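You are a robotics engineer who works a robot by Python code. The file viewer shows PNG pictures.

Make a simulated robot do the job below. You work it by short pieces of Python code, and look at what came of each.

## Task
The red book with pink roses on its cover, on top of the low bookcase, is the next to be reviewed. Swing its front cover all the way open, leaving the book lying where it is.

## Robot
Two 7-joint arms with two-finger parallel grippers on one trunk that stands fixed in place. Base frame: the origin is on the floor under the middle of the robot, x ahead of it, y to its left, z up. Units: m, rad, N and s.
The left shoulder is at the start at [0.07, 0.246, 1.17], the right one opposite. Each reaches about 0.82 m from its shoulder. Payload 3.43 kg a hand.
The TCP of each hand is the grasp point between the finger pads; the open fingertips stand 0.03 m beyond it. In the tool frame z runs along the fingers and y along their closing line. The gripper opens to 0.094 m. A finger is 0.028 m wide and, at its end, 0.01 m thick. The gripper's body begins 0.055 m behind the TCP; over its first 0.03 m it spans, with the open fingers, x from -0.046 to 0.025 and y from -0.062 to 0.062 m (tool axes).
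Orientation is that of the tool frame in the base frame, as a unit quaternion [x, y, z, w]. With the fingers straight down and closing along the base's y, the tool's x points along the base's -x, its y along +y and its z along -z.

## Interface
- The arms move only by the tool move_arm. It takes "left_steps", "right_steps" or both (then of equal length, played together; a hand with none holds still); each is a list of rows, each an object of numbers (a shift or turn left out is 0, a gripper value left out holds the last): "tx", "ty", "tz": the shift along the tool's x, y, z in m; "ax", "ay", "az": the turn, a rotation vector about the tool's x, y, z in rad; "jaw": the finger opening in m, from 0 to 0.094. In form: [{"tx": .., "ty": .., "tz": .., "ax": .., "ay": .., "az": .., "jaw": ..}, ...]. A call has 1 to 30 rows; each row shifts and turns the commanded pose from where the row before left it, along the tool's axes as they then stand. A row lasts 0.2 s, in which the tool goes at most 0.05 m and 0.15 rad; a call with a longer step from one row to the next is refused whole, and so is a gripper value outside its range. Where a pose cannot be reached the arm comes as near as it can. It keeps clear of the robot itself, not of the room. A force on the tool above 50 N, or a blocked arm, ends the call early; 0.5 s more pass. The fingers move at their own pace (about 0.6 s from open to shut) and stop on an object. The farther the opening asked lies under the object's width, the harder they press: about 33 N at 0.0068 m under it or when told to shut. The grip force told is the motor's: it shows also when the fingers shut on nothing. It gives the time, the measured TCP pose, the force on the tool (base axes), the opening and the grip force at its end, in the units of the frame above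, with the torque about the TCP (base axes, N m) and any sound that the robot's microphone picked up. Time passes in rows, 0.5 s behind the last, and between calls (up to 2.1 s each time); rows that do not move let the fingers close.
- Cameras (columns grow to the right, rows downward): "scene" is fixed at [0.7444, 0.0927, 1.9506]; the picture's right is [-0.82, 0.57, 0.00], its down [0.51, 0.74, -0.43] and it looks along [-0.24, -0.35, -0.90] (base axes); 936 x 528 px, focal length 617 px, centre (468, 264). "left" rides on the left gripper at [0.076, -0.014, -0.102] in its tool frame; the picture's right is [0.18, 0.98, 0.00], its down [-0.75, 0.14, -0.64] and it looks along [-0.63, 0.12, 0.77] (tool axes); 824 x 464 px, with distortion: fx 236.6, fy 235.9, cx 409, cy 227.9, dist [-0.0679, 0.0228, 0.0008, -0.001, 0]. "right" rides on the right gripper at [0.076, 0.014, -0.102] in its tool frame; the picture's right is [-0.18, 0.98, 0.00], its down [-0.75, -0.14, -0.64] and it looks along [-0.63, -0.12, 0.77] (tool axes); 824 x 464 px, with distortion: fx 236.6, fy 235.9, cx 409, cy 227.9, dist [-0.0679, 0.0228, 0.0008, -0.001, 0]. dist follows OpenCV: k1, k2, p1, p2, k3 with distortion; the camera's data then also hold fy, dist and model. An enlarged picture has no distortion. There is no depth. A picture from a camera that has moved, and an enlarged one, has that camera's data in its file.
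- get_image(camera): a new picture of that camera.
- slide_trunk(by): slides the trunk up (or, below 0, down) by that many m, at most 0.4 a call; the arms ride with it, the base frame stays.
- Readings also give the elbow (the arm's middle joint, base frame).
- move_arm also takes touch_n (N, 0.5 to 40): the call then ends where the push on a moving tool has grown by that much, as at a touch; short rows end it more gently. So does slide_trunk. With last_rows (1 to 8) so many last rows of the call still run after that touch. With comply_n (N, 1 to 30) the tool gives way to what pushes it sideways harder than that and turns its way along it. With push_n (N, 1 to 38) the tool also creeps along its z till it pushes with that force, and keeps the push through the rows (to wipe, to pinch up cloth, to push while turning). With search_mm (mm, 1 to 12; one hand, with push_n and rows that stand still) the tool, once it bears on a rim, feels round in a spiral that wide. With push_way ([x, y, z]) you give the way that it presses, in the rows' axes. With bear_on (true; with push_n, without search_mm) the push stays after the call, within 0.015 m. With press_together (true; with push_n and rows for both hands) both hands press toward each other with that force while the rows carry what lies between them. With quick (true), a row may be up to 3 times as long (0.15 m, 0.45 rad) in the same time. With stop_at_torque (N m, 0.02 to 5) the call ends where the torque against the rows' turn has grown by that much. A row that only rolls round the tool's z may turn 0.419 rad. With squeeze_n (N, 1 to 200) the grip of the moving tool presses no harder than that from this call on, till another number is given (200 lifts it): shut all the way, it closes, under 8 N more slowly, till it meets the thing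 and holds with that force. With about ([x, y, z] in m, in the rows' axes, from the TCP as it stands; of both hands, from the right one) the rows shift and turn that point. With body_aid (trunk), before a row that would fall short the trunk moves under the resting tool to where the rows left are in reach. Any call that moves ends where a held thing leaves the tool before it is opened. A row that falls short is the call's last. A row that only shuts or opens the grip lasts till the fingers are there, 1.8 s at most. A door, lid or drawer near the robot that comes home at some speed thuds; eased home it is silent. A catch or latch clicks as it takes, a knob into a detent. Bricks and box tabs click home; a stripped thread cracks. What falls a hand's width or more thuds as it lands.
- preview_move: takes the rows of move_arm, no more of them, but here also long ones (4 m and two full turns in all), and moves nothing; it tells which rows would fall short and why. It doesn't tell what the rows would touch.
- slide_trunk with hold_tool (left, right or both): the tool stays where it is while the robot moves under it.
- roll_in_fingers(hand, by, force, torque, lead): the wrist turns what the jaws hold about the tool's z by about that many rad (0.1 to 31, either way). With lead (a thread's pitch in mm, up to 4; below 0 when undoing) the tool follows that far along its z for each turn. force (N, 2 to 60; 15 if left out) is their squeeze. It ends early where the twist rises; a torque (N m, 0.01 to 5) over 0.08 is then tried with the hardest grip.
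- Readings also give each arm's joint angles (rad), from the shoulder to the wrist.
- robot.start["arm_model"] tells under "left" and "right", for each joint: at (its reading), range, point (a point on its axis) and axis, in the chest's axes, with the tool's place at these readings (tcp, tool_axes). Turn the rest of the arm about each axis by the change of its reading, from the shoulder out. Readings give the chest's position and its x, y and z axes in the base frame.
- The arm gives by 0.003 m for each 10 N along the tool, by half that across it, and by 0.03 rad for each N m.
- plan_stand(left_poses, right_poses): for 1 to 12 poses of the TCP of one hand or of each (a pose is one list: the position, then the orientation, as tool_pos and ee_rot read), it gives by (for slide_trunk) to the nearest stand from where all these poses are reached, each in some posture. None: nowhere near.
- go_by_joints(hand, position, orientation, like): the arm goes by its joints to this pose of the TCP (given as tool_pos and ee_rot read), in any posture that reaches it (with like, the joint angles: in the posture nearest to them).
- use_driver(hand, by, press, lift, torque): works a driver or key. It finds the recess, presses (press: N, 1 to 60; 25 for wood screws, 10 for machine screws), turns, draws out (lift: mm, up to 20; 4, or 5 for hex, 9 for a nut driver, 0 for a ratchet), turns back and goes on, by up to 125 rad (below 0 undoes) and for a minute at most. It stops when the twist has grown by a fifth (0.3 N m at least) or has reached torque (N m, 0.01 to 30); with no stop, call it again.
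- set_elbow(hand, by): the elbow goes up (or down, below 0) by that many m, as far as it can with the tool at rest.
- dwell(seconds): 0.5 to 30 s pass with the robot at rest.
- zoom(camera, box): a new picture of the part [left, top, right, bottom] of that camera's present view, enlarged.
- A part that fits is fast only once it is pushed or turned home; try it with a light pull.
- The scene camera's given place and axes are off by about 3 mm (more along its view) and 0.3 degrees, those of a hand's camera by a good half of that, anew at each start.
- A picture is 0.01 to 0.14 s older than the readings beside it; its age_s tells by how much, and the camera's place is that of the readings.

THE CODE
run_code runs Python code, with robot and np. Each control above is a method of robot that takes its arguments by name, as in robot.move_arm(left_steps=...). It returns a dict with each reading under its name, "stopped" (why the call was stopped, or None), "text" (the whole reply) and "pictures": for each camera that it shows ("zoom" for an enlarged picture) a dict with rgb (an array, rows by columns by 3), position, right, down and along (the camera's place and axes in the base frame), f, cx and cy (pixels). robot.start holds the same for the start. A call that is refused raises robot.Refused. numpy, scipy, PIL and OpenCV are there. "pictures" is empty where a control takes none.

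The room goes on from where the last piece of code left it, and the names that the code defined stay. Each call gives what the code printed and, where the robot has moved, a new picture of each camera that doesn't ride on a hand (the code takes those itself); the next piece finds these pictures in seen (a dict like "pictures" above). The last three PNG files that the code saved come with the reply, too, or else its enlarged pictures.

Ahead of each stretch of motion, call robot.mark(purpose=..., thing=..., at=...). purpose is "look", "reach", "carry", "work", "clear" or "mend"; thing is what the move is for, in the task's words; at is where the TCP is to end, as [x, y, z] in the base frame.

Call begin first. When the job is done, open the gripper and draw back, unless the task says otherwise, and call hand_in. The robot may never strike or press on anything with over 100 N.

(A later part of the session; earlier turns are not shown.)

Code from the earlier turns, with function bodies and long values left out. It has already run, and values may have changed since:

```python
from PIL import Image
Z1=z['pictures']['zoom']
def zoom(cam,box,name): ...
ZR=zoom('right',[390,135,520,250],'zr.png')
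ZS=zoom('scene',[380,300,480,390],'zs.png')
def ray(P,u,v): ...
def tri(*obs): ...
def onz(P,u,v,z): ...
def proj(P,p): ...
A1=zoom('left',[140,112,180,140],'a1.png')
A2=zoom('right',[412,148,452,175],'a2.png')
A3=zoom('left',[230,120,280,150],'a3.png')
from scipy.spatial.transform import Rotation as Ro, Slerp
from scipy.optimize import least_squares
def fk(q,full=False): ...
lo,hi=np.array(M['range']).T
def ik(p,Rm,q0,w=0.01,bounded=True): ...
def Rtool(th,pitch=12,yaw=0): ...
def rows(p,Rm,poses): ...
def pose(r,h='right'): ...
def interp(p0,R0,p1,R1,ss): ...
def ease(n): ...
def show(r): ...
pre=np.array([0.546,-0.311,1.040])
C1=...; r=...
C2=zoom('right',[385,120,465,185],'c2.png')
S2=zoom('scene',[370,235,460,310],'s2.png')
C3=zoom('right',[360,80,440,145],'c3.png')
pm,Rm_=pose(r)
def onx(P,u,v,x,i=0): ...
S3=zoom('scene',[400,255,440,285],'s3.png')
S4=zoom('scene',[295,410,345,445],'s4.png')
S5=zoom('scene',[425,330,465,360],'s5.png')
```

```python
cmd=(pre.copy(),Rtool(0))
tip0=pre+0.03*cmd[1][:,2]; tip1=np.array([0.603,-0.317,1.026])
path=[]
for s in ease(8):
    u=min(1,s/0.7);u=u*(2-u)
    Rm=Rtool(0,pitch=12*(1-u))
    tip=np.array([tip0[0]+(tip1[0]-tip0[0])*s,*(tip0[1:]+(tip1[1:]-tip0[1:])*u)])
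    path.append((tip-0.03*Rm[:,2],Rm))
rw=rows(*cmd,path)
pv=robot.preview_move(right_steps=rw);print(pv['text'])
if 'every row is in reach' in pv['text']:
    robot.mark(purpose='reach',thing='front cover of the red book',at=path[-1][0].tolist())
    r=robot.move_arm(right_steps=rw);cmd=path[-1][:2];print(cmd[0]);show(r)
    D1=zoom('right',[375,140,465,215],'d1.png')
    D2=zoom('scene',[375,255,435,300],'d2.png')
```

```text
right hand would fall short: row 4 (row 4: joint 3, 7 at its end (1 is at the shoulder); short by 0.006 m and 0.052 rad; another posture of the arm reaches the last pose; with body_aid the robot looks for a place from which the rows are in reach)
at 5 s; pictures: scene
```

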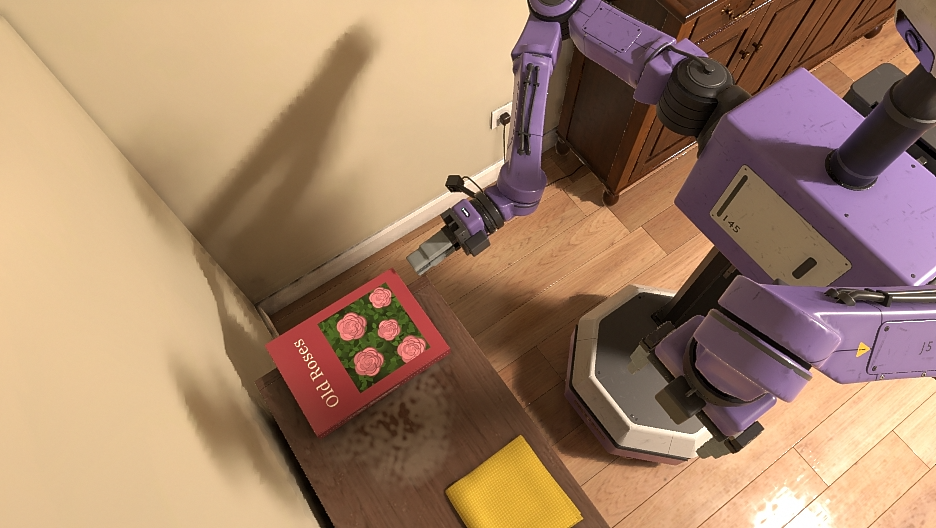

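```python
qc=np.array(r['right_joint angles'])
def ik_e(p,Rm,ez,q0):
    def f(q):
        P,RR,pts=fk(q,True);return np.r_[(P-p)*3,Ro.from_matrix(RR@Rm.T).as_rotvec(),(pts[3][2]-ez),1e-3*(q-q0)]
    s=least_squares(f,q0);return s.x,np.linalg.norm(s.fun[:7])
for name,(p,Rm) in dict(now=cmd,level=path[-1]).items():
    q=qc.copy();print(name)
    for ez in np.arange(1.16,0.88,-0.04):
        q,e=ik_e(p,Rm,ez,q);print(round(ez,2),q.round(2),round(e,4),fk(q,True)[2][3].round(2))
print(lo.round(2),hi.round(2))
```

```text
now
1.16 [ 1.52  1.49  1.31  2.3  -0.39  0.95  3.  ] 0.0 [ 0.12 -0.53  1.16]
1.12 [ 0.25  1.42  2.62  2.3  -0.34  0.94  2.83] 0.0 [ 0.11 -0.53  1.12]
1.08 [ 0.    1.28  2.91  2.3  -0.29  0.92  2.64] 0.0 [ 0.1  -0.52  1.08]
1.04 [-0.07  1.12  3.03  2.3  -0.23  0.92  2.45] 0.0 [ 0.09 -0.51  1.04]
1.0 [-0.1   0.96  3.1   2.3  -0.18  0.93  2.24] 0.0 [ 0.08 -0.48  1.  ]
0.96 [-0.1   0.77  3.16  2.3  -0.13  0.95  2.  ] 0.0 [ 0.08 -0.45  0.96]
0.92 [-0.09  0.53  3.22  2.3  -0.08  0.99  1.71] 0.0 [ 0.08 -0.4   0.92]
level
1.16 [ 1.62  1.36  1.06  2.15 -0.87  1.05  3.37] 0.0 [ 0.16 -0.52  1.16]
1.12 [ 0.81  1.38  1.92  2.15 -0.84  0.96  3.24] 0.0 [ 0.14 -0.53  1.12]
1.08 [ 0.28  1.28  2.5   2.15 -0.79  0.87  3.1 ] 0.0 [ 0.12 -0.52  1.08]
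1.04 [ 0.06  1.14  2.78  2.15 -0.72  0.78  2.93] 0.0 [ 0.1  -0.5   1.04]
1.0 [-0.04  0.97  2.93  2.15 -0.62  0.69  2.73] 0.0 [ 0.09 -0.48  1.  ]
0.96 [-0.09  0.78  3.05  2.15 -0.47  0.62  2.45] 0.0 [ 0.08 -0.45  0.96]
0.92 [-0.1   0.54  3.15  2.15 -0.23  0.57  2.04] 0.0 [ 0.07 -0.4   0.92]
[-1.15 -0.4  -2.57  0.03 -2.86 -2.86 -3.  ] [2.97 2.57 2.57 2.51 2.86 2.86 3.  ]
at 5 s; pictures: none, as the robot has not moved
```

```python
from scipy.optimize import minimize
def margin(p,Rm,q0):
    def eq(x):
        P,RR=fk(x[:7]);return np.r_[(P-p)*3,Ro.from_matrix(RR@Rm.T).as_rotvec()]
    s=minimize(lambda x:-x[7],np.r_[q0,0],constraints=[dict(type='eq',fun=eq),dict(type='ineq',fun=lambda x:np.r_[x[:7]-lo-x[7],hi-x[:7]-x[7]])],method='SLSQP')
    return s.x.round(2)
qq=np.array([0.5,1.3,2.2,2.2,-0.6,0.9,2.9])
for dz in(0.085,0.04,0,-0.05,-0.1,-0.15):
    for pt in(0,3,5,8):
        Rm=Rtool(0,pitch=pt);print(dz,pt,margin(tip1-0.03*Rm[:,2]-[0,0,dz],Rm,qq))
def appr(pt):
    path=[]
    for s in ease(8):
        u=min(1,s/0.7);u=u*(2-u)
        Rm=Rtool(0,pitch=12+(pt-12)*s)
        tip=np.array([tip0[0]+(tip1[0]-tip0[0])*s,*(tip0[1:]+(tip1[1:]-tip0[1:])*u)])
        path.append((tip-0.03*Rm[:,2],Rm))
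    return path
for pt in(2,4,5,6,8):
    print(pt,robot.preview_move(right_steps=rows(*cmd,appr(pt)))['text'])
```

```text
0.085 0 [-0.02  0.97  2.72  1.98 -1.06  0.67  3.16 -0.15]
0.085 3 [ 0.03  1.04  2.66  2.   -0.94  0.72  3.1  -0.09]
0.085 5 [ 0.07  1.08  2.62  2.02 -0.86  0.74  3.06 -0.06]
0.085 8 [ 0.13  1.13  2.57  2.04 -0.75  0.77  3.   -0.  ]
0.04 0 [ 0.08  1.12  2.66  2.08 -0.91  0.78  3.09 -0.09]
0.04 3 [ 0.14  1.18  2.61  2.1  -0.79  0.8   3.04 -0.04]
0.04 5 [ 0.18  1.21  2.57  2.11 -0.72  0.82  3.01 -0.01]
0.04 8 [ 0.25  1.25  2.52  2.12 -0.61  0.83  2.95  0.05]
0 0 [ 0.18  1.24  2.61  2.15 -0.77  0.84  3.05 -0.05]
0 3 [ 0.25  1.28  2.56  2.16 -0.66  0.85  3.    0.  ]
0 5 [ 0.3   1.3   2.53  2.17 -0.58  0.86  2.96  0.04]
0 8 [ 0.38  1.33  2.47  2.18 -0.47  0.87  2.9   0.1 ]
-0.05 0 [ 0.35  1.35  2.55  2.21 -0.59  0.88  2.99  0.02]
-0.05 3 [ 0.44  1.37  2.49  2.22 -0.48  0.89  2.93  0.07]
-0.05 5 [ 0.5   1.39  2.45  2.23 -0.4   0.89  2.89  0.12]
-0.05 8 [ 0.59  1.41  2.38  2.23 -0.28  0.9   2.82  0.18]
-0.1 0 [ 0.57  1.42  2.46  2.25 -0.4   0.9   2.9   0.1 ]
-0.1 3 [ 0.67  1.43  2.39  2.26 -0.28  0.91  2.83  0.17]
-0.1 5 [ 0.74  1.44  2.34  2.26 -0.2   0.92  2.78  0.22]
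-0.1 8 [ 0.81  1.44  2.31  2.26 -0.08  0.93  2.69  0.26]
-0.15 0 [ 0.84  1.45  2.34  2.26 -0.19  0.92  2.78  0.23]
-0.15 3 [ 0.91  1.45  2.31  2.26 -0.07  0.93  2.69  0.25]
-0.15 5 [0.93 1.44 2.31 2.26 0.   0.95 2.62 0.25]
-0.15 8 [0.98 1.43 2.3  2.25 0.11 0.98 2.53 0.26]
2 every row is in reach
4 every row is in reach
5 every row is in reach
6 every row is in reach
8 every row is in reach
at 5 s; pictures: scene
```

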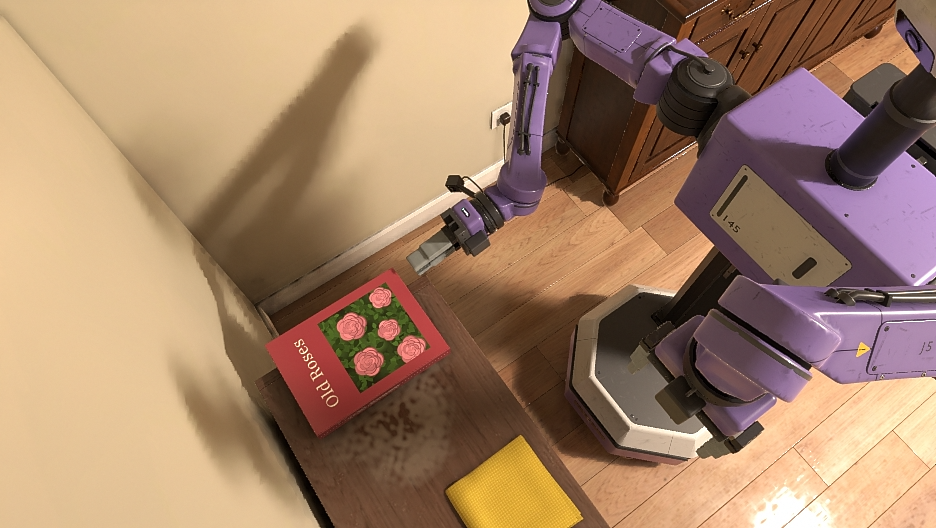

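```python
tip1=np.array([0.6035,-0.316,1.0255])
path=[]
for s in ease(10):
    u=min(1,s/0.8);u=u*(2-u)
    Rm=Rtool(0,pitch=12-5*u)
    tip=np.array([tip0[0]+(tip1[0]-tip0[0])*s,*(tip0[1:]+(tip1[1:]-tip0[1:])*u)])
    path.append((tip-0.03*Rm[:,2],Rm))
rw=rows(*cmd,path)
pv=robot.preview_move(right_steps=rw);print(pv['text'])
if 'every row is in reach' in pv['text']:
    robot.mark(purpose='reach',thing='front cover of the red book',at=path[-1][0].tolist())
    r=robot.move_arm(right_steps=rw);cmd=path[-1][:2];print(cmd[0]);show(r)
    D1=zoom('right',[375,140,465,215],'d1.png')
    D2=zoom('scene',[375,255,435,300],'d2.png')
```

```text
every row is in reach
[ 0.57372362 -0.316       1.02915608]
None | {'time_s': 7.4, 'right_tool_pos': [0.5742, -0.3149, 1.0288], 'right_ee_rot': [0.532, -0.528, 0.467, -0.469], 'right_force': [0.7, 0.6, -0.3], 'right_torque': [0.0, 0.0, 0.02], 'right_grip_width': 0.0123, 'right_finger_force': 0.1, 'right_joint angles': [0.585, 1.363, 2.238, 2.173, -0.531, 0.883, 2.995], 'right_elbow': [0.1305, -0.5246, 1.1133], "right joints allow a turn about the tool's z of": [0.0, -6.109], 'chest position': [0.001, -0.0006, 1.1695]}
d1.png 6.02 times; it has an f, cx and cy of its own {'position': array([ 0.4728, -0.3903,  1.027 ]), 'right': array([-0.122 ,  0.1821, -0.9757]), 'down': array([-0.6225,  0.7516,  0.2182]), 'along': array([0.773 , 0.634 , 0.0216]), 'f': 1423.6, 'cx': 344.2, 'cy': 537.9, 'age_s': 0.114} (460, 824, 3)
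d2.png 11.73 times; it has an f, cx and cy of its own {'position': array([0.7444, 0.0927, 1.9506]), 'right': array([-0.8218,  0.5698,  0.    ]), 'down': array([ 0.5145,  0.7421, -0.4297]), 'along': array([-0.2448, -0.3531, -0.903 ]), 'f': 7237.9, 'cx': 1207.2, 'cy': 105.6, 'age_s': 0.106} (528, 936, 3)
at 7 s; pictures: scene, d1.png, d2.png
```

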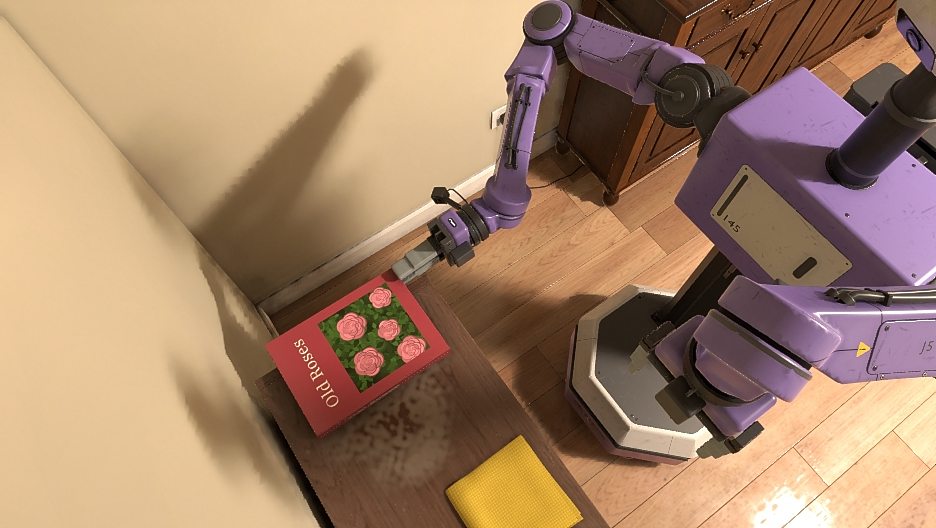

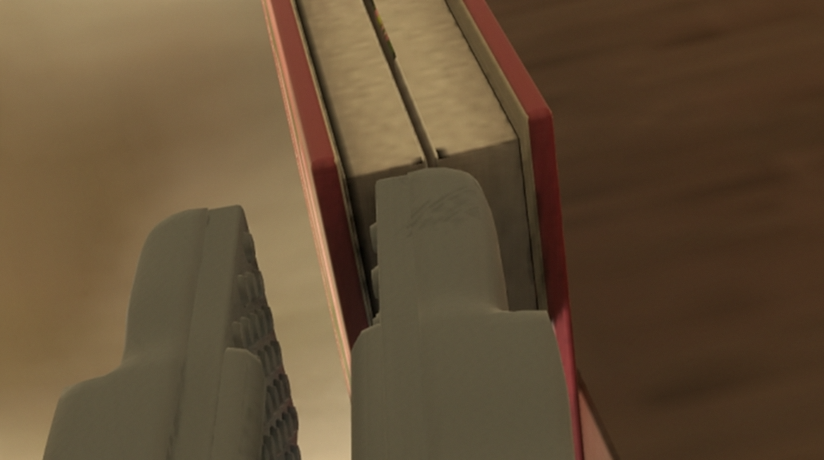

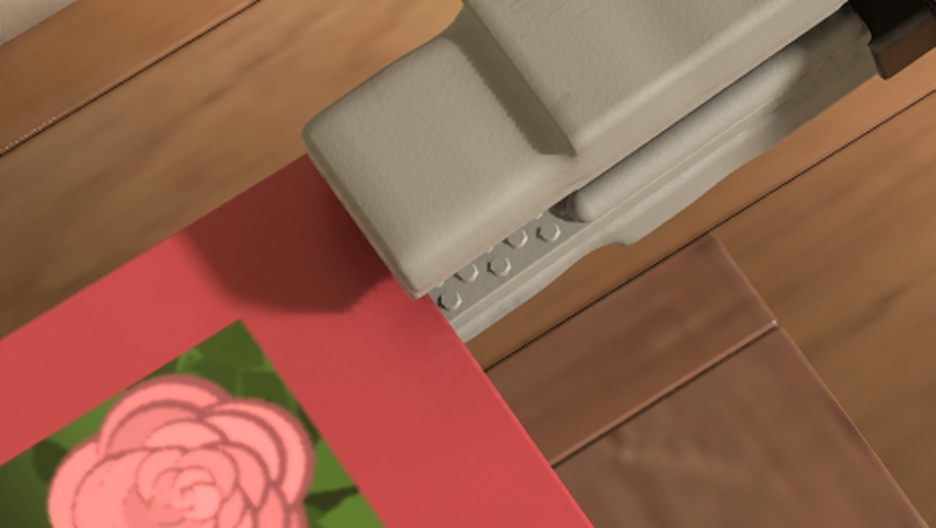

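```python
pm,Rm_=pose(r)
print('bump vs tip before',onz(S3,457,290,1.0273),onz(S3,425,310,1.026))
print('bump now',onz(D2,450,301,1.0195),'book edge',onz(D2,430,296,1.0257),onz(D2,592,527,1.0257), 'pic corner',onz(D2,242,320,1.0257),onz(S2,261,332,1.0257))
for y in(0.0069,-0.0069):
    w=pm+Rm_@np.array([0.0125,y,0.03]);print(w.round(4),proj(D1,w).round())
print('corner',tri((C2,277,143),(D1,312,164)),tri((C2,490,93),(D1,529,120)),'pages',tri((C2,476,123),(D1,518,138)))
for uv in[(312,164),(336,160),(529,120),(552,116)]:print(onx(D1,*uv,-0.3325,1))
for uv in[(348,179),(425,162),(518,138)]:print(onx(D1,*uv,-0.3285,1))
print('tip',onx(D1,376,182,-0.3274,1))
```

```text
bump vs tip before [ 0.568  -0.3026  1.0273] [ 0.5716 -0.3031  1.026 ]
bump now [ 0.5968 -0.3071  1.0195] book edge [ 0.5997 -0.3066  1.0257] [ 0.5999 -0.2644  1.0257] pic corner [ 0.6232 -0.3185  1.0257] [ 0.6233 -0.3188  1.0257]
[ 0.6032 -0.3272  1.0183] [386. 177.]
[ 0.6049 -0.3272  1.032 ] [250. 200.]
corner (array([ 0.596 , -0.334 ,  1.0256]), [0.0005, 0.0005]) (array([ 0.5947, -0.3339,  1.0054]), [0.0005, 0.0005]) pages (array([ 0.6016, -0.3292,  1.0054]), [0.0004, 0.0004])
[ 0.5983 -0.3325  1.0252]
[ 0.598  -0.3325  1.0229]
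[ 0.5971 -0.3325  1.0046]
[ 0.5968 -0.3325  1.0025]
[ 0.6019 -0.3285  1.022 ]
[ 0.6018 -0.3285  1.0143]
[ 0.6023 -0.3285  1.0049]
tip [ 0.6022 -0.3274  1.0194]
at 7 s; pictures: none, as the robot has not moved
```

```python
d=np.array([0.0032,0,-0.002])
path=[(cmd[0]+d*0.6,cmd[1]),(cmd[0]+d,cmd[1]),(cmd[0]+d,cmd[1],0.0)]
robot.mark(purpose='reach',thing='front cover of the red book',at=path[-1][0].tolist())
r=robot.move_arm(right_steps=rows(*cmd,path),squeeze_n=15);cmd=path[-1][:2];print(cmd[0]);show(r)
E1=zoom('right',[375,140,465,215],'e1.png')
E2=zoom('scene',[375,255,435,300],'e2.png')
```

```text
[ 0.57692362 -0.316       1.02715608]
None | {'time_s': 8.6, 'right_tool_pos': [0.5781, -0.3148, 1.0259], 'right_ee_rot': [0.531, -0.528, 0.468, -0.468], 'right_force': [-1.4, -0.7, -0.4], 'right_torque': [0.04, -0.07, 0.05], 'right_grip_width': 0.0024, 'right_finger_force': 32.7, 'right_joint angles': [0.59, 1.353, 2.234, 2.161, -0.531, 0.88, 2.99], 'right_elbow': [0.1332, -0.5235, 1.1097], "right joints allow a turn about the tool's z of": [0.0, -6.109], 'chest position': [0.0006, -0.0008, 1.1694]}
e1.png 6.02 times; it has an f, cx and cy of its own {'position': array([ 0.4766, -0.3925,  1.0247]), 'right': array([-0.1218,  0.1816, -0.9758]), 'down': array([-0.6226,  0.7517,  0.2176]), 'along': array([0.7731, 0.634 , 0.0215]), 'f': 1423.6, 'cx': 344.2, 'cy': 537.9, 'age_s': 0.113} (460, 824, 3)
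e2.png 11.73 times; it has an f, cx and cy of its own {'position': array([0.7444, 0.0927, 1.9506]), 'right': array([-0.8218,  0.5698,  0.    ]), 'down': array([ 0.5145,  0.7421, -0.4297]), 'along': array([-0.2448, -0.3531, -0.903 ]), 'f': 7237.9, 'cx': 1207.2, 'cy': 105.6, 'age_s': 0.104} (528, 936, 3)
at 9 s; pictures: scene, e1.png, e2.png
```

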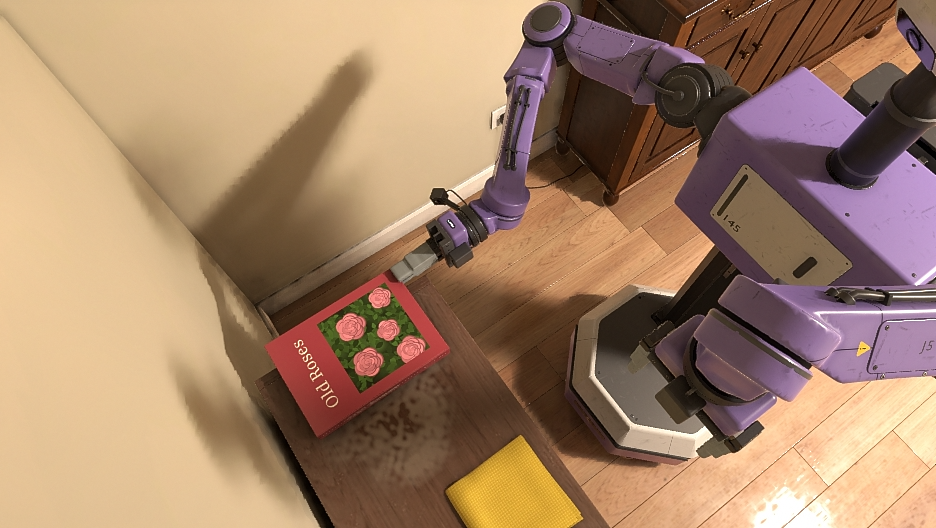

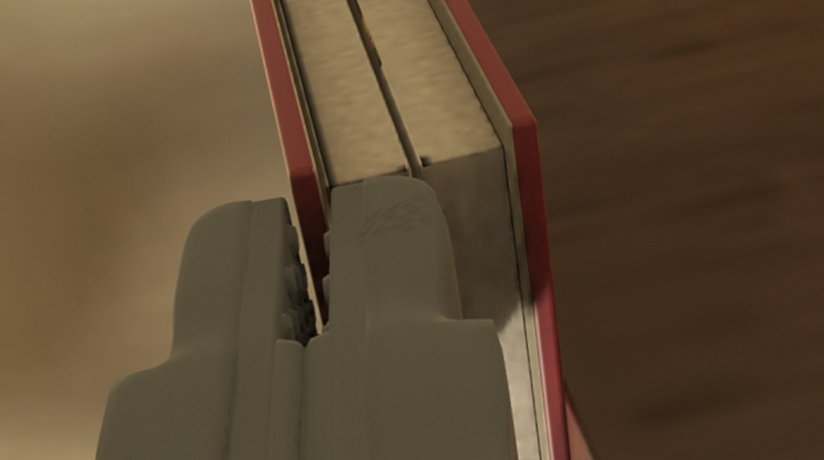

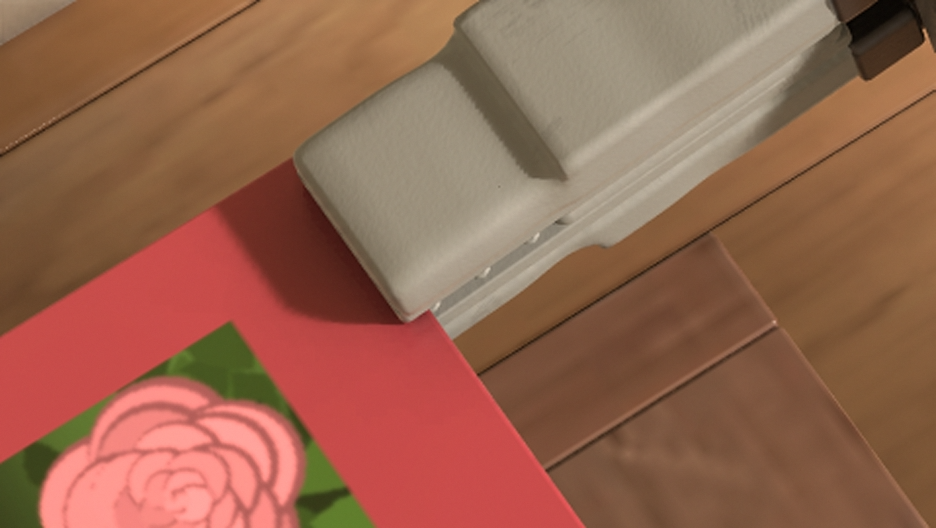

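```python
S4b=zoom('scene',[295,410,345,445],'s4.png')
S5b=zoom('scene',[425,330,465,360],'s5.png')
print('before',onz(S4,455,424,1.0143),onz(S5,554,356,1.0143),onz(S4,415,384,1.0255),onz(S5,536,301,1.0255))
```

```text
s4.png 15.08 times; it has an f, cx and cy of its own {'position': array([0.7444, 0.0927, 1.9506]), 'right': array([-0.8218,  0.5698,  0.    ]), 'down': array([ 0.5145,  0.7421, -0.4297]), 'along': array([-0.2448, -0.3531, -0.903 ]), 'f': 9305.9, 'cx': 2700.7, 'cy': -2202.5, 'age_s': 0.104} (528, 936, 3)
s5.png 16.00 times; it has an f, cx and cy of its own {'position': array([0.7444, 0.0927, 1.9506]), 'right': array([-0.8218,  0.5698,  0.    ]), 'down': array([ 0.5145,  0.7421, -0.4297]), 'along': array([-0.2448, -0.3531, -0.903 ]), 'f': 9869.9, 'cx': 836.0, 'cy': -1032.0, 'age_s': 0.104} (528, 936, 3)
before [ 0.8346 -0.1643  1.0143] [ 0.5996 -0.1649  1.0143] [ 0.8349 -0.1668  1.0255] [ 0.5997 -0.1674  1.0255]
at 9 s; pictures: s4.png, s5.png
```

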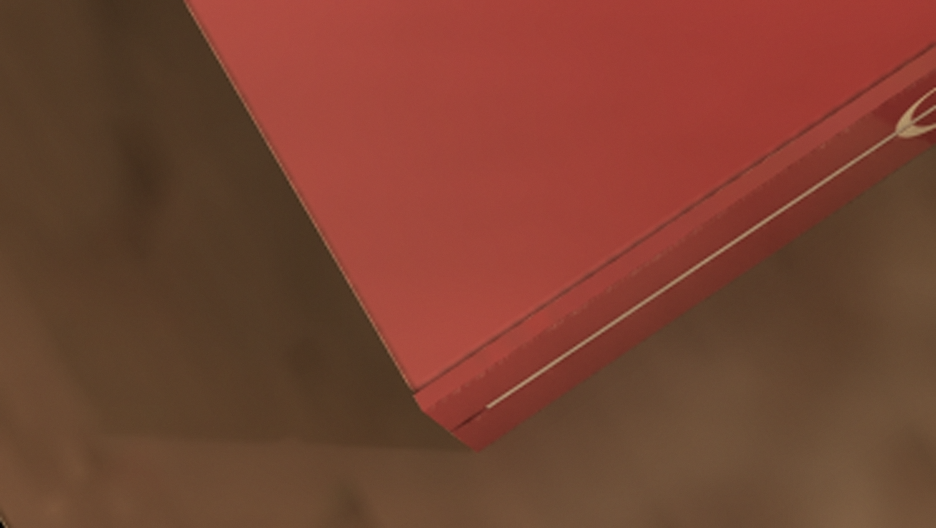

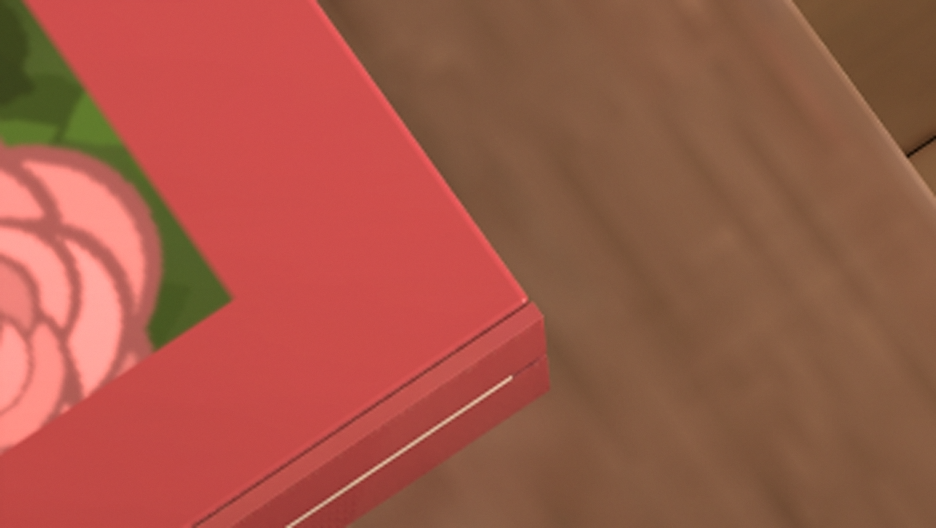

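```python
tipg=cmd[0]+0.028*cmd[1][:,2]; Rg=cmd[1].copy()
H=tipg+np.array([0,0.1523,-0.0098]); ax=np.array([1,0.005,0]);ax/=np.linalg.norm(ax)
def arc(th,dH=np.zeros(3)):
    Q=Ro.from_rotvec(-ax*np.radians(th)).as_matrix()
    Rm=Q@Rtool(0,pitch=7-14*th/165)
    tip=H+dH+Q@(tipg-H)
    return tip-0.028*Rm[:,2],Rm
ths=[1,3.5,7.5,13,19,25,31,37,43,49,54,58,60]
path=[arc(t) for t in ths]
print(robot.preview_move(right_steps=rows(*cmd,path+[arc(t) for t in range(70,171,10)]))['text'])
robot.mark(purpose='work',thing='front cover of the red book',at=path[-1][0].tolist())
r=robot.move_arm(right_steps=rows(*cmd,path));cmd=path[-1][:2];print(cmd[0]);print(r['text'])
F1=zoom('right',[375,140,465,215],'f1.png')
F2=zoom('scene',[240,240,500,460],'f2.png')
```

```text
every row is in reach
[ 0.57630358 -0.23062711  1.15108298]
time_s: 11.8
left_tool_pos: [0.4894, 0.0965, 1.3338]
left_ee_rot: [0.0, 1.0, 0.0, 0.0]
left_force: [-0.1, -0.1, 0.2]
left_torque: [0.01, 0.0, 0.01]
left_grip_width: 0.094
left_finger_force: 0.1
left_joint angles: [2.754, 0.054, 0.604, 1.068, 0.518, -2.21, 1.283]
left_elbow: [0.2017, 0.2462, 1.4304]
right_tool_pos: [0.5778, -0.2306, 1.1525]
right_ee_rot: [0.682, -0.191, 0.685, -0.172]
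right_force: [1.4, -4.0, 6.0]
right_torque: [-0.01, -0.09, -0.08]
right_grip_width: 0.0023
right_finger_force: 16.6
right_joint angles: [1.047, 1.147, 2.066, 2.269, -0.435, 1.288, 1.571]
right_elbow: [0.2, -0.498, 1.1098]
right joints allow a turn about the tool's z of: [1.745, -4.887]
trunk travel left (down, up): [-0.75, 0.09]
chest position: [-0.0002, -0.0005, 1.1708]
chest axes: [[1.0, -0.0001, 0.0004], [0.0001, 1.0, 0.0009], [-0.0004, -0.0009, 1.0]]
f1.png 6.02 times; it has an f, cx and cy of its own {'position': array([ 0.4748, -0.2775,  1.2105]), 'right': array([-0.0228, -0.7608, -0.6486]), 'down': array([-0.6291,  0.5152, -0.5821]), 'along': array([ 0.777 ,  0.3947, -0.4904]), 'f': 1423.6, 'cx': 344.2, 'cy': 537.9, 'age_s': 0.109} (460, 824, 3)
f2.png 2.40 times; it has an f, cx and cy of its own {'position': array([0.7444, 0.0927, 1.9506]), 'right': array([-0.8218,  0.5698,  0.    ]), 'down': array([ 0.5145,  0.7421, -0.4297]), 'along': array([-0.2448, -0.3531, -0.903 ]), 'f': 1480.5, 'cx': 703.2, 'cy': 57.6, 'age_s': 0.101} (528, 936, 3)
at 12 s; pictures: scene, f1.png, f2.png
```

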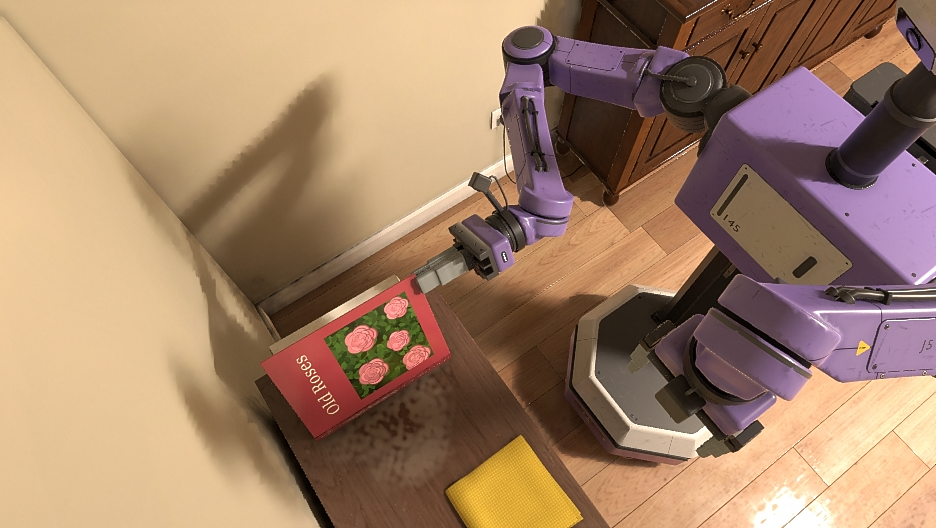

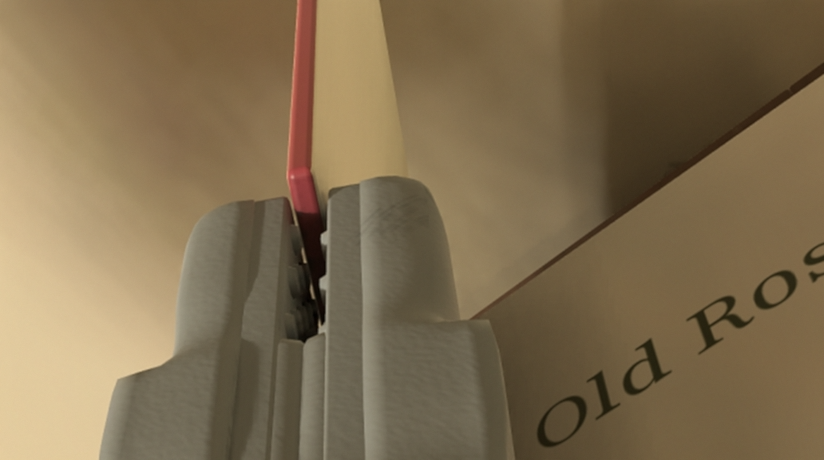

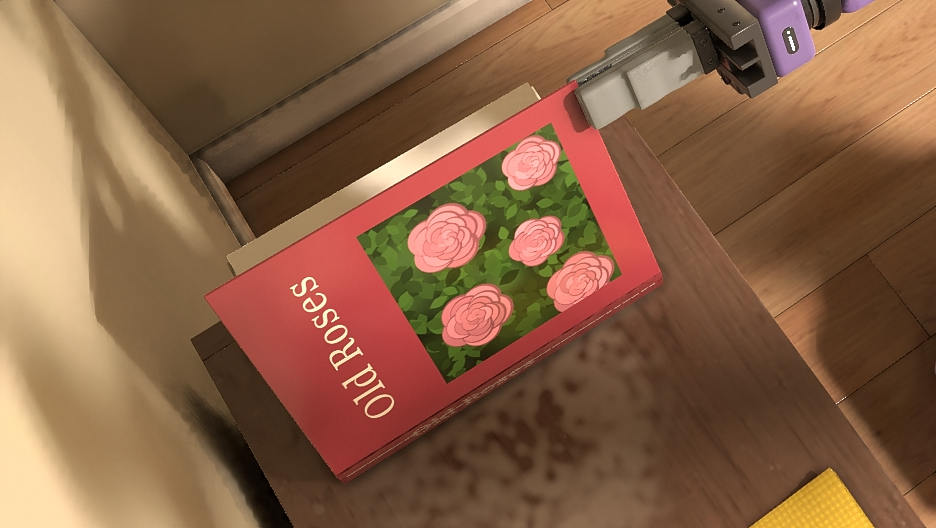

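```python
G1=zoom('scene',[295,410,345,445],'g1.png')
G2=zoom('scene',[425,335,465,365],'g2.png')
G3=zoom('left',[230,120,280,150],'g3.png')
```

```text
g1.png 15.08 times; it has an f, cx and cy of its own {'position': array([0.7444, 0.0927, 1.9506]), 'right': array([-0.8218,  0.5698,  0.    ]), 'down': array([ 0.5145,  0.7421, -0.4297]), 'along': array([-0.2448, -0.3531, -0.903 ]), 'f': 9305.9, 'cx': 2700.7, 'cy': -2202.5, 'age_s': 0.101} (528, 936, 3)
g2.png 16.00 times; it has an f, cx and cy of its own {'position': array([0.7444, 0.0927, 1.9506]), 'right': array([-0.8218,  0.5698,  0.    ]), 'down': array([ 0.5145,  0.7421, -0.4297]), 'along': array([-0.2448, -0.3531, -0.903 ]), 'f': 9869.9, 'cx': 836.0, 'cy': -1112.0, 'age_s': 0.101} (528, 936, 3)
g3.png 10.73 times; it has an f, cx and cy of its own {'position': array([0.4112, 0.0826, 1.4349]), 'right': array([-1.841e-01,  9.829e-01,  3.000e-04]), 'down': array([0.7532, 0.1409, 0.6426]), 'along': array([ 0.6316,  0.1186, -0.7662]), 'f': 2538.7, 'cx': 2119.9, 'cy': 1265.3, 'age_s': 0.095} (460, 824, 3)
at 12 s; pictures: g1.png, g2.png, g3.png
```

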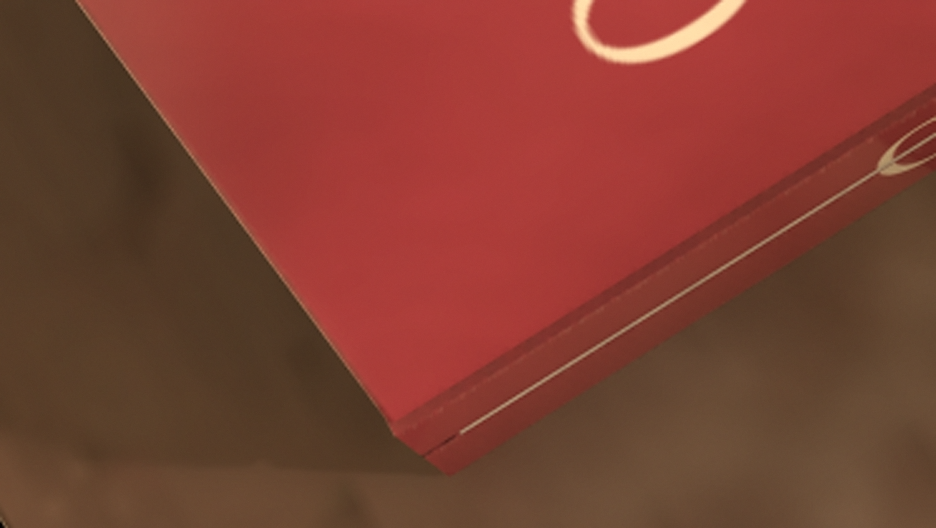

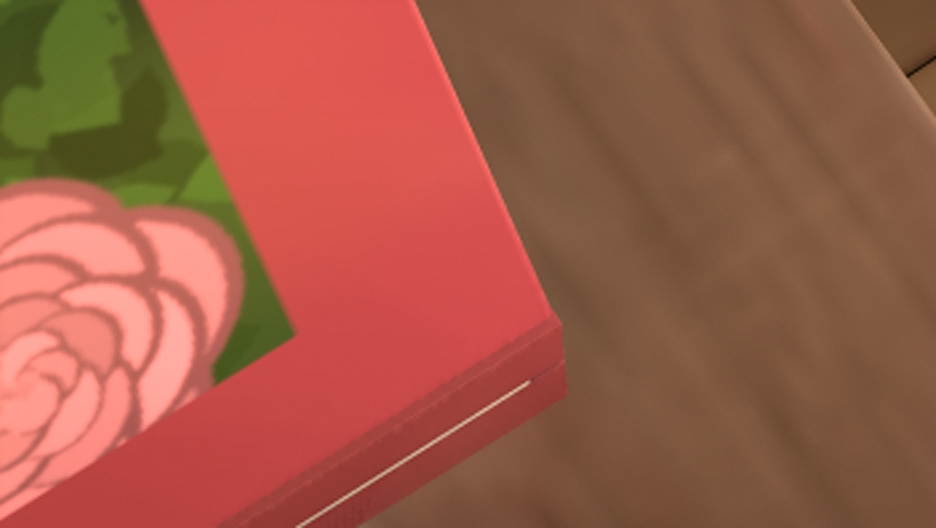

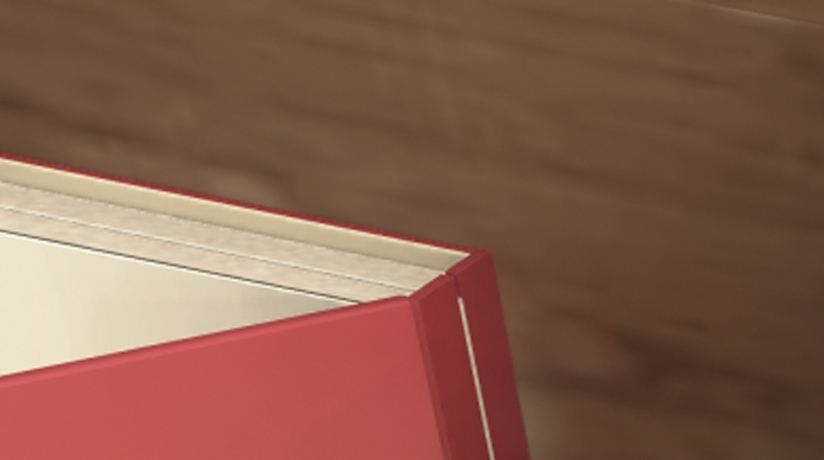

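```python
G4=zoom('left',[120,100,300,240],'g4.png')
G5=zoom('scene',[375,255,435,300],'g5.png')
G6=robot.get_image(camera='right')['pictures']['right'];Image.fromarray(G6['rgb']).save('g6.png')
```

```text
g4.png 3.13 times; it has an f, cx and cy of its own {'position': array([0.4112, 0.0826, 1.4349]), 'right': array([-1.841e-01,  9.829e-01,  3.000e-04]), 'down': array([0.7532, 0.1409, 0.6426]), 'along': array([ 0.6316,  0.1186, -0.7662]), 'f': 739.4, 'cx': 1057.7, 'cy': 420.8, 'age_s': 0.095} (460, 824, 3)
g5.png 11.73 times; it has an f, cx and cy of its own {'position': array([0.7444, 0.0927, 1.9506]), 'right': array([-0.8218,  0.5698,  0.    ]), 'down': array([ 0.5145,  0.7421, -0.4297]), 'along': array([-0.2448, -0.3531, -0.903 ]), 'f': 7237.9, 'cx': 1207.2, 'cy': 105.6, 'age_s': 0.101} (528, 936, 3)
at 12 s; pictures: g4.png, g5.png, g6.png
```

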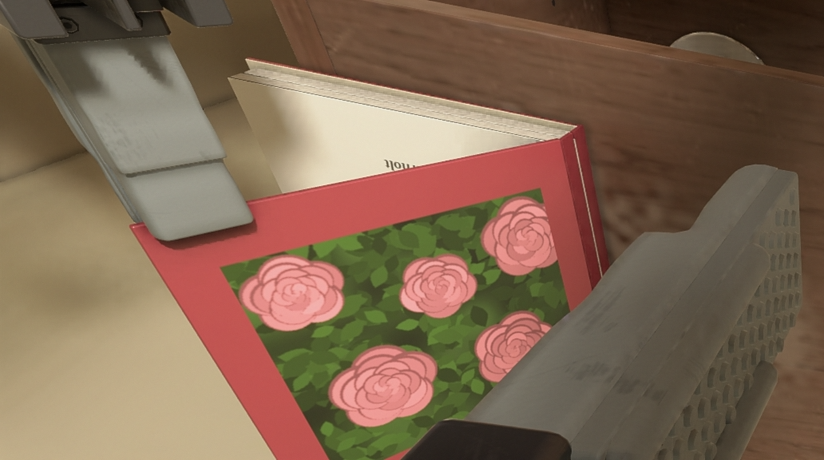

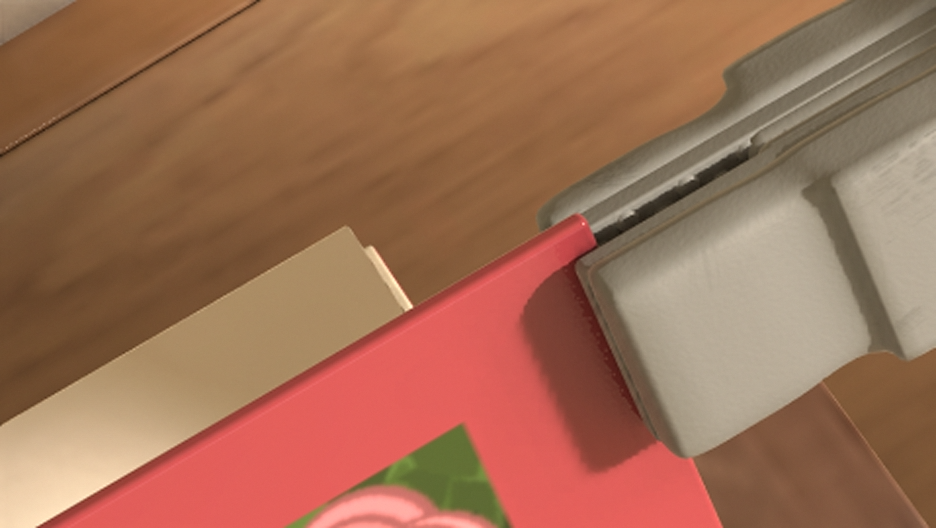

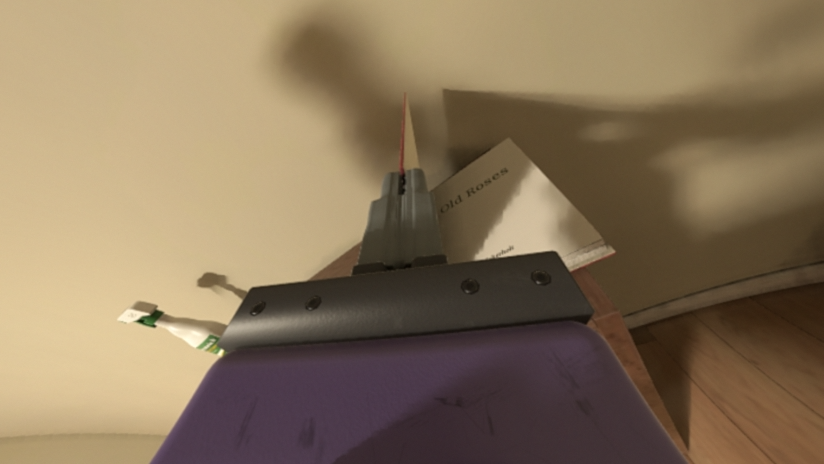

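```python
pm,Rm_=pose(r)
f_,n_=onz(G1,421,458,1.0143),onz(G2,565,361,1.0143)
print('spine mid now',f_,n_,'yaw',np.degrees(np.arctan2(f_[1]-n_[1],f_[0]-n_[0])))
tipm=pm+0.028*Rm_[:,2];print('tip',tipm,'cmd tip',cmd[0]+0.028*cmd[1][:,2],'H',H)
print('corner',tri((G5,586,222),(G4,130,229)),tri((G5,586,222),(F1,288,180)),tri((G4,130,229),(F1,288,180)))
print('far corner',onz(F2,204,297,1.168),onz(F2,578,82,1.168))
print('hinge',tri((G2,555,314),(G3,407,300)))
Hn=np.array([tipm[0],n_[1]-0.0025+0.0035,1.0235]);v=tipm-Hn;print(Hn,np.linalg.norm(v),np.degrees(np.arctan2(v[2],-v[1])))
print('tool roll',np.degrees(np.arctan2(Rm_[2,0],-Rm_[1,0])))
K=zoom('scene',[420,410,560,520],'k.png')
```

```text
spine mid now [ 0.839  -0.1633  1.0143] [ 0.6036 -0.1571  1.0143] yaw -1.5087159111422777
tip [ 0.60578964 -0.23135742  1.15242174] cmd tip [ 0.60429173 -0.23136496  1.15073776] H [ 0.60471491 -0.1637      1.01394374]
corner (array([ 0.6011, -0.2431,  1.1698]), [0.0012, 0.0012]) (array([ 0.601 , -0.2401,  1.1686]), [0.0024, 0.0024]) (array([ 0.5978, -0.24  ,  1.1708]), [0.0023, 0.0023])
far corner [ 0.8373 -0.2495  1.168 ] [ 0.6009 -0.2419  1.168 ]
hinge (array([ 0.6026, -0.16  ,  1.0233]), [0.0009, 0.0009])
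[ 0.60578964 -0.1561      1.0235    ] 0.1492799243332803 59.72596799252039
tool roll 60.26503610371769
k.png 4.80 times; it has an f, cx and cy of its own {'position': array([0.7444, 0.0927, 1.9506]), 'right': array([-0.8218,  0.5698,  0.    ]), 'down': array([ 0.5145,  0.7421, -0.4297]), 'along': array([-0.2448, -0.3531, -0.903 ]), 'f': 2961.0, 'cx': 362.4, 'cy': -700.8, 'age_s': 0.101} (528, 936, 3)
at 12 s; pictures: k.png
```

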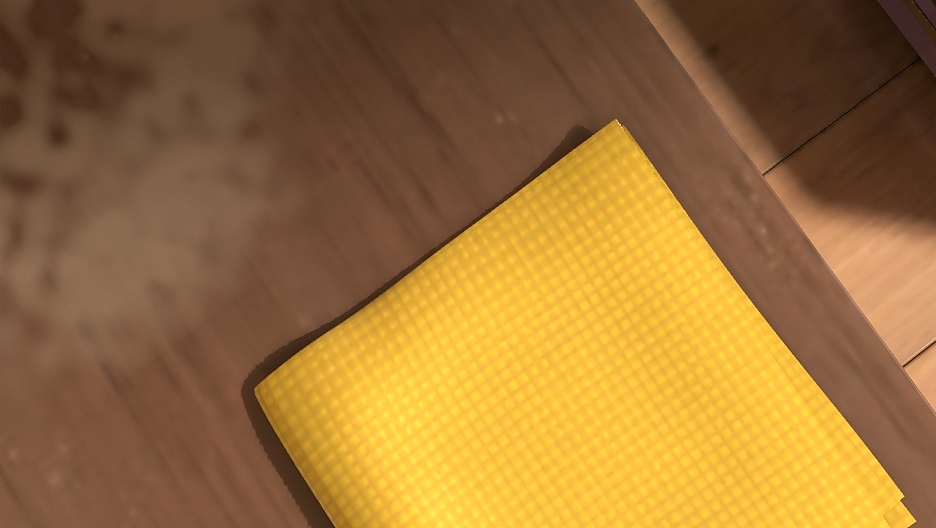

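```python
def sm(x): x=min(1,max(0,x));return x*x*(3-2*x)
def arc2(th):
    b=sm((th-125)/52)
    Hc=np.array([0.6068,-0.1561,1.0222])*(1-b)+np.array([0.6042,-0.1645,1.0225])*b
    yaw=-1.5*sm((th-60)/30)*(1-b)
    Rz=Ro.from_euler('z',yaw,degrees=True).as_matrix();Rzp=Ro.from_euler('z',-1.2*(1-b),degrees=True).as_matrix()
    Q=Ro.from_euler('x',-th,degrees=True).as_matrix()
    Rm=Rz@Q@Rtool(0,pitch=1.9-15.9*((th-60)/121.5)**2)
    tip=Hc+Rzp@Q@np.array([0,-0.1503,0])
    return tip-0.028*Rm[:,2],Rm
ths=[61.5,65]+list(np.arange(71,163,7.0))+[168,173,177,179.5,181,181.5]
path=[arc2(t) for t in ths];rw=rows(*cmd,path)
print(len(rw),max(np.linalg.norm([x['ax'],x['ay'],x['az']]) for x in rw),arc2(60)[0],cmd[0])
pv=robot.preview_move(right_steps=rw);print(pv['text'])
if 'every row is in reach' in pv['text']:
    robot.mark(purpose='work',thing='front cover of the red book',at=path[-1][0].tolist())
    r=robot.move_arm(right_steps=rw);cmd=path[-1][:2];print(cmd[0]);print(r['text'])
    H1=zoom('right',[330,110,520,250],'h1.png')
    H2=zoom('scene',[240,250,600,528],'h2.png')
```

```text
22 0.12534796743524151 [ 0.57724157 -0.23042955  1.15282779] [ 0.57630358 -0.23062711  1.15108298]
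every row is in reach
[ 0.57703172 -0.01407419  1.0253371 ]
time_s: 16.7
left_tool_pos: [0.4875, 0.0974, 1.3331]
left_ee_rot: [0.0, 1.0, -0.001, 0.0]
left_force: [0.3, -0.5, 0.2]
left_torque: [-0.03, 0.02, 0.0]
left_grip_width: 0.094
left_finger_force: 0.1
left_joint angles: [2.756, 0.056, 0.602, 1.073, 0.517, -2.206, 1.281]
left_elbow: [0.2014, 0.2476, 1.4291]
right_tool_pos: [0.5778, -0.0128, 1.0243]
right_ee_rot: [0.548, 0.563, 0.43, 0.445]
right_force: [-1.7, 2.5, 2.2]
right_torque: [-0.13, -0.14, 0.03]
right_grip_width: 0.0028
right_finger_force: 17.1
right_joint angles: [1.548, 0.401, 1.302, 1.902, -0.442, 1.766, -0.339]
right_elbow: [0.3485, -0.3328, 1.1557]
right joints allow a turn about the tool's z of: [4.189, -3.665]
trunk travel left (down, up): [-0.75, 0.09]
chest position: [-0.0002, 0.0004, 1.171]
chest axes: [[1.0, 0.0001, 0.0004], [-0.0001, 1.0, -0.0004], [-0.0004, 0.0004, 1.0]]
h1.png 3.18 times; it has an f, cx and cy of its own {'position': array([0.482 , 0.0658, 1.0591]), 'right': array([ 0.2297, -0.1573,  0.9604]), 'down': array([-0.6557, -0.7543,  0.0333]), 'along': array([ 0.7192, -0.6374, -0.2763]), 'f': 752.9, 'cx': 358.1, 'cy': 388.2, 'age_s': 0.087} (460, 824, 3)
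h2.png 1.90 times; it has an f, cx and cy of its own {'position': array([0.7444, 0.0927, 1.9506]), 'right': array([-0.8218,  0.5698,  0.    ]), 'down': array([ 0.5145,  0.7421, -0.4297]), 'along': array([-0.2448, -0.3531, -0.903 ]), 'f': 1171.6, 'cx': 559.2, 'cy': 26.6, 'age_s': 0.112} (528, 936, 3)
at 17 s; pictures: scene, h1.png, h2.png
```

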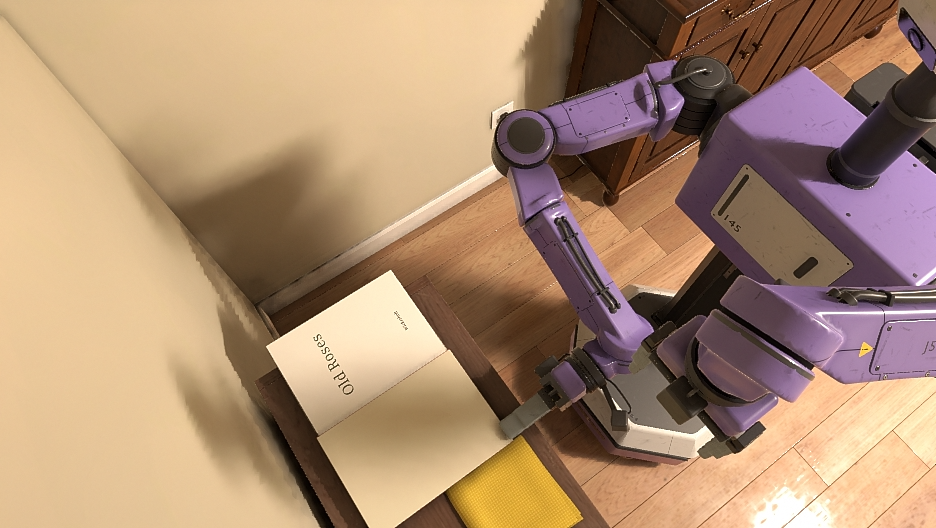

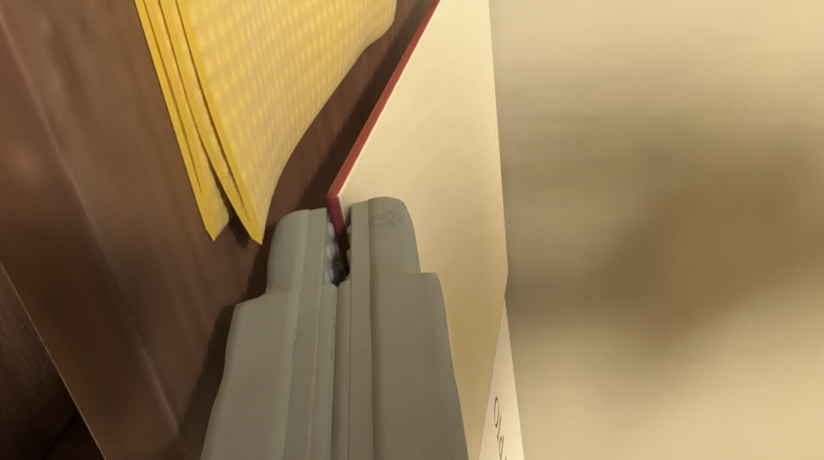

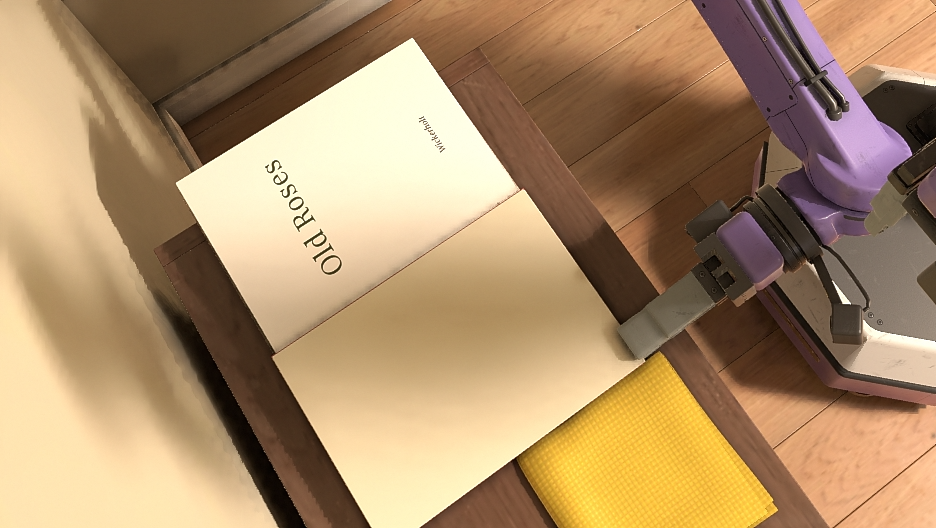

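```python
print('hinge ends',onz(H2,523,189,1.0255),onz(H2,271,355,1.0255),'page corners',onz(H2,413,38,1.023),onz(H2,176,182,1.023))
print('cover corner',tri((H2,645,363),(H1,339,194)))
print('cloth corner',tri((K,617,120),(H1,262,244)))
I1=zoom('right',[365,150,445,230],'i1.png')
I2=zoom('left',[120,90,440,270],'i2.png')
I3=zoom('scene',[480,395,560,455],'i3.png')
```

```text
hinge ends [ 0.6021 -0.1647  1.0255] [ 0.8362 -0.1651  1.0255] page corners [ 0.6041 -0.3337  1.023 ] [ 0.8335 -0.3335  1.023 ]
cover corner (array([0.602 , 0.0046, 1.0171]), [0.0014, 0.0014])
cloth corner (array([0.5858, 0.0036, 1.0074]), [0.0018, 0.0018])
i1.png 5.67 times; it has an f, cx and cy of its own {'position': array([0.482 , 0.0658, 1.0591]), 'right': array([ 0.2297, -0.1573,  0.9604]), 'down': array([-0.6557, -0.7543,  0.0333]), 'along': array([ 0.7192, -0.6374, -0.2763]), 'f': 1342.0, 'cx': 434.5, 'cy': 447.7, 'age_s': 0.087} (460, 824, 3)
i2.png 2.44 times; it has an f, cx and cy of its own {'position': array([0.4102, 0.0824, 1.4368]), 'right': array([-1.825e-01,  9.831e-01, -2.000e-04]), 'down': array([0.7531, 0.14  , 0.6429]), 'along': array([ 0.6321,  0.1171, -0.7659]), 'f': 576.2, 'cx': 742.1, 'cy': 352.8, 'age_s': 0.107} (460, 824, 3)
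i3.png 8.80 times; it has an f, cx and cy of its own {'position': array([0.7444, 0.0927, 1.9506]), 'right': array([-0.8218,  0.5698,  0.    ]), 'down': array([ 0.5145,  0.7421, -0.4297]), 'along': array([-0.2448, -0.3531, -0.903 ]), 'f': 5428.4, 'cx': 10.4, 'cy': -1152.8, 'age_s': 0.112} (528, 936, 3)
at 17 s; pictures: i1.png, i2.png, i3.png
```

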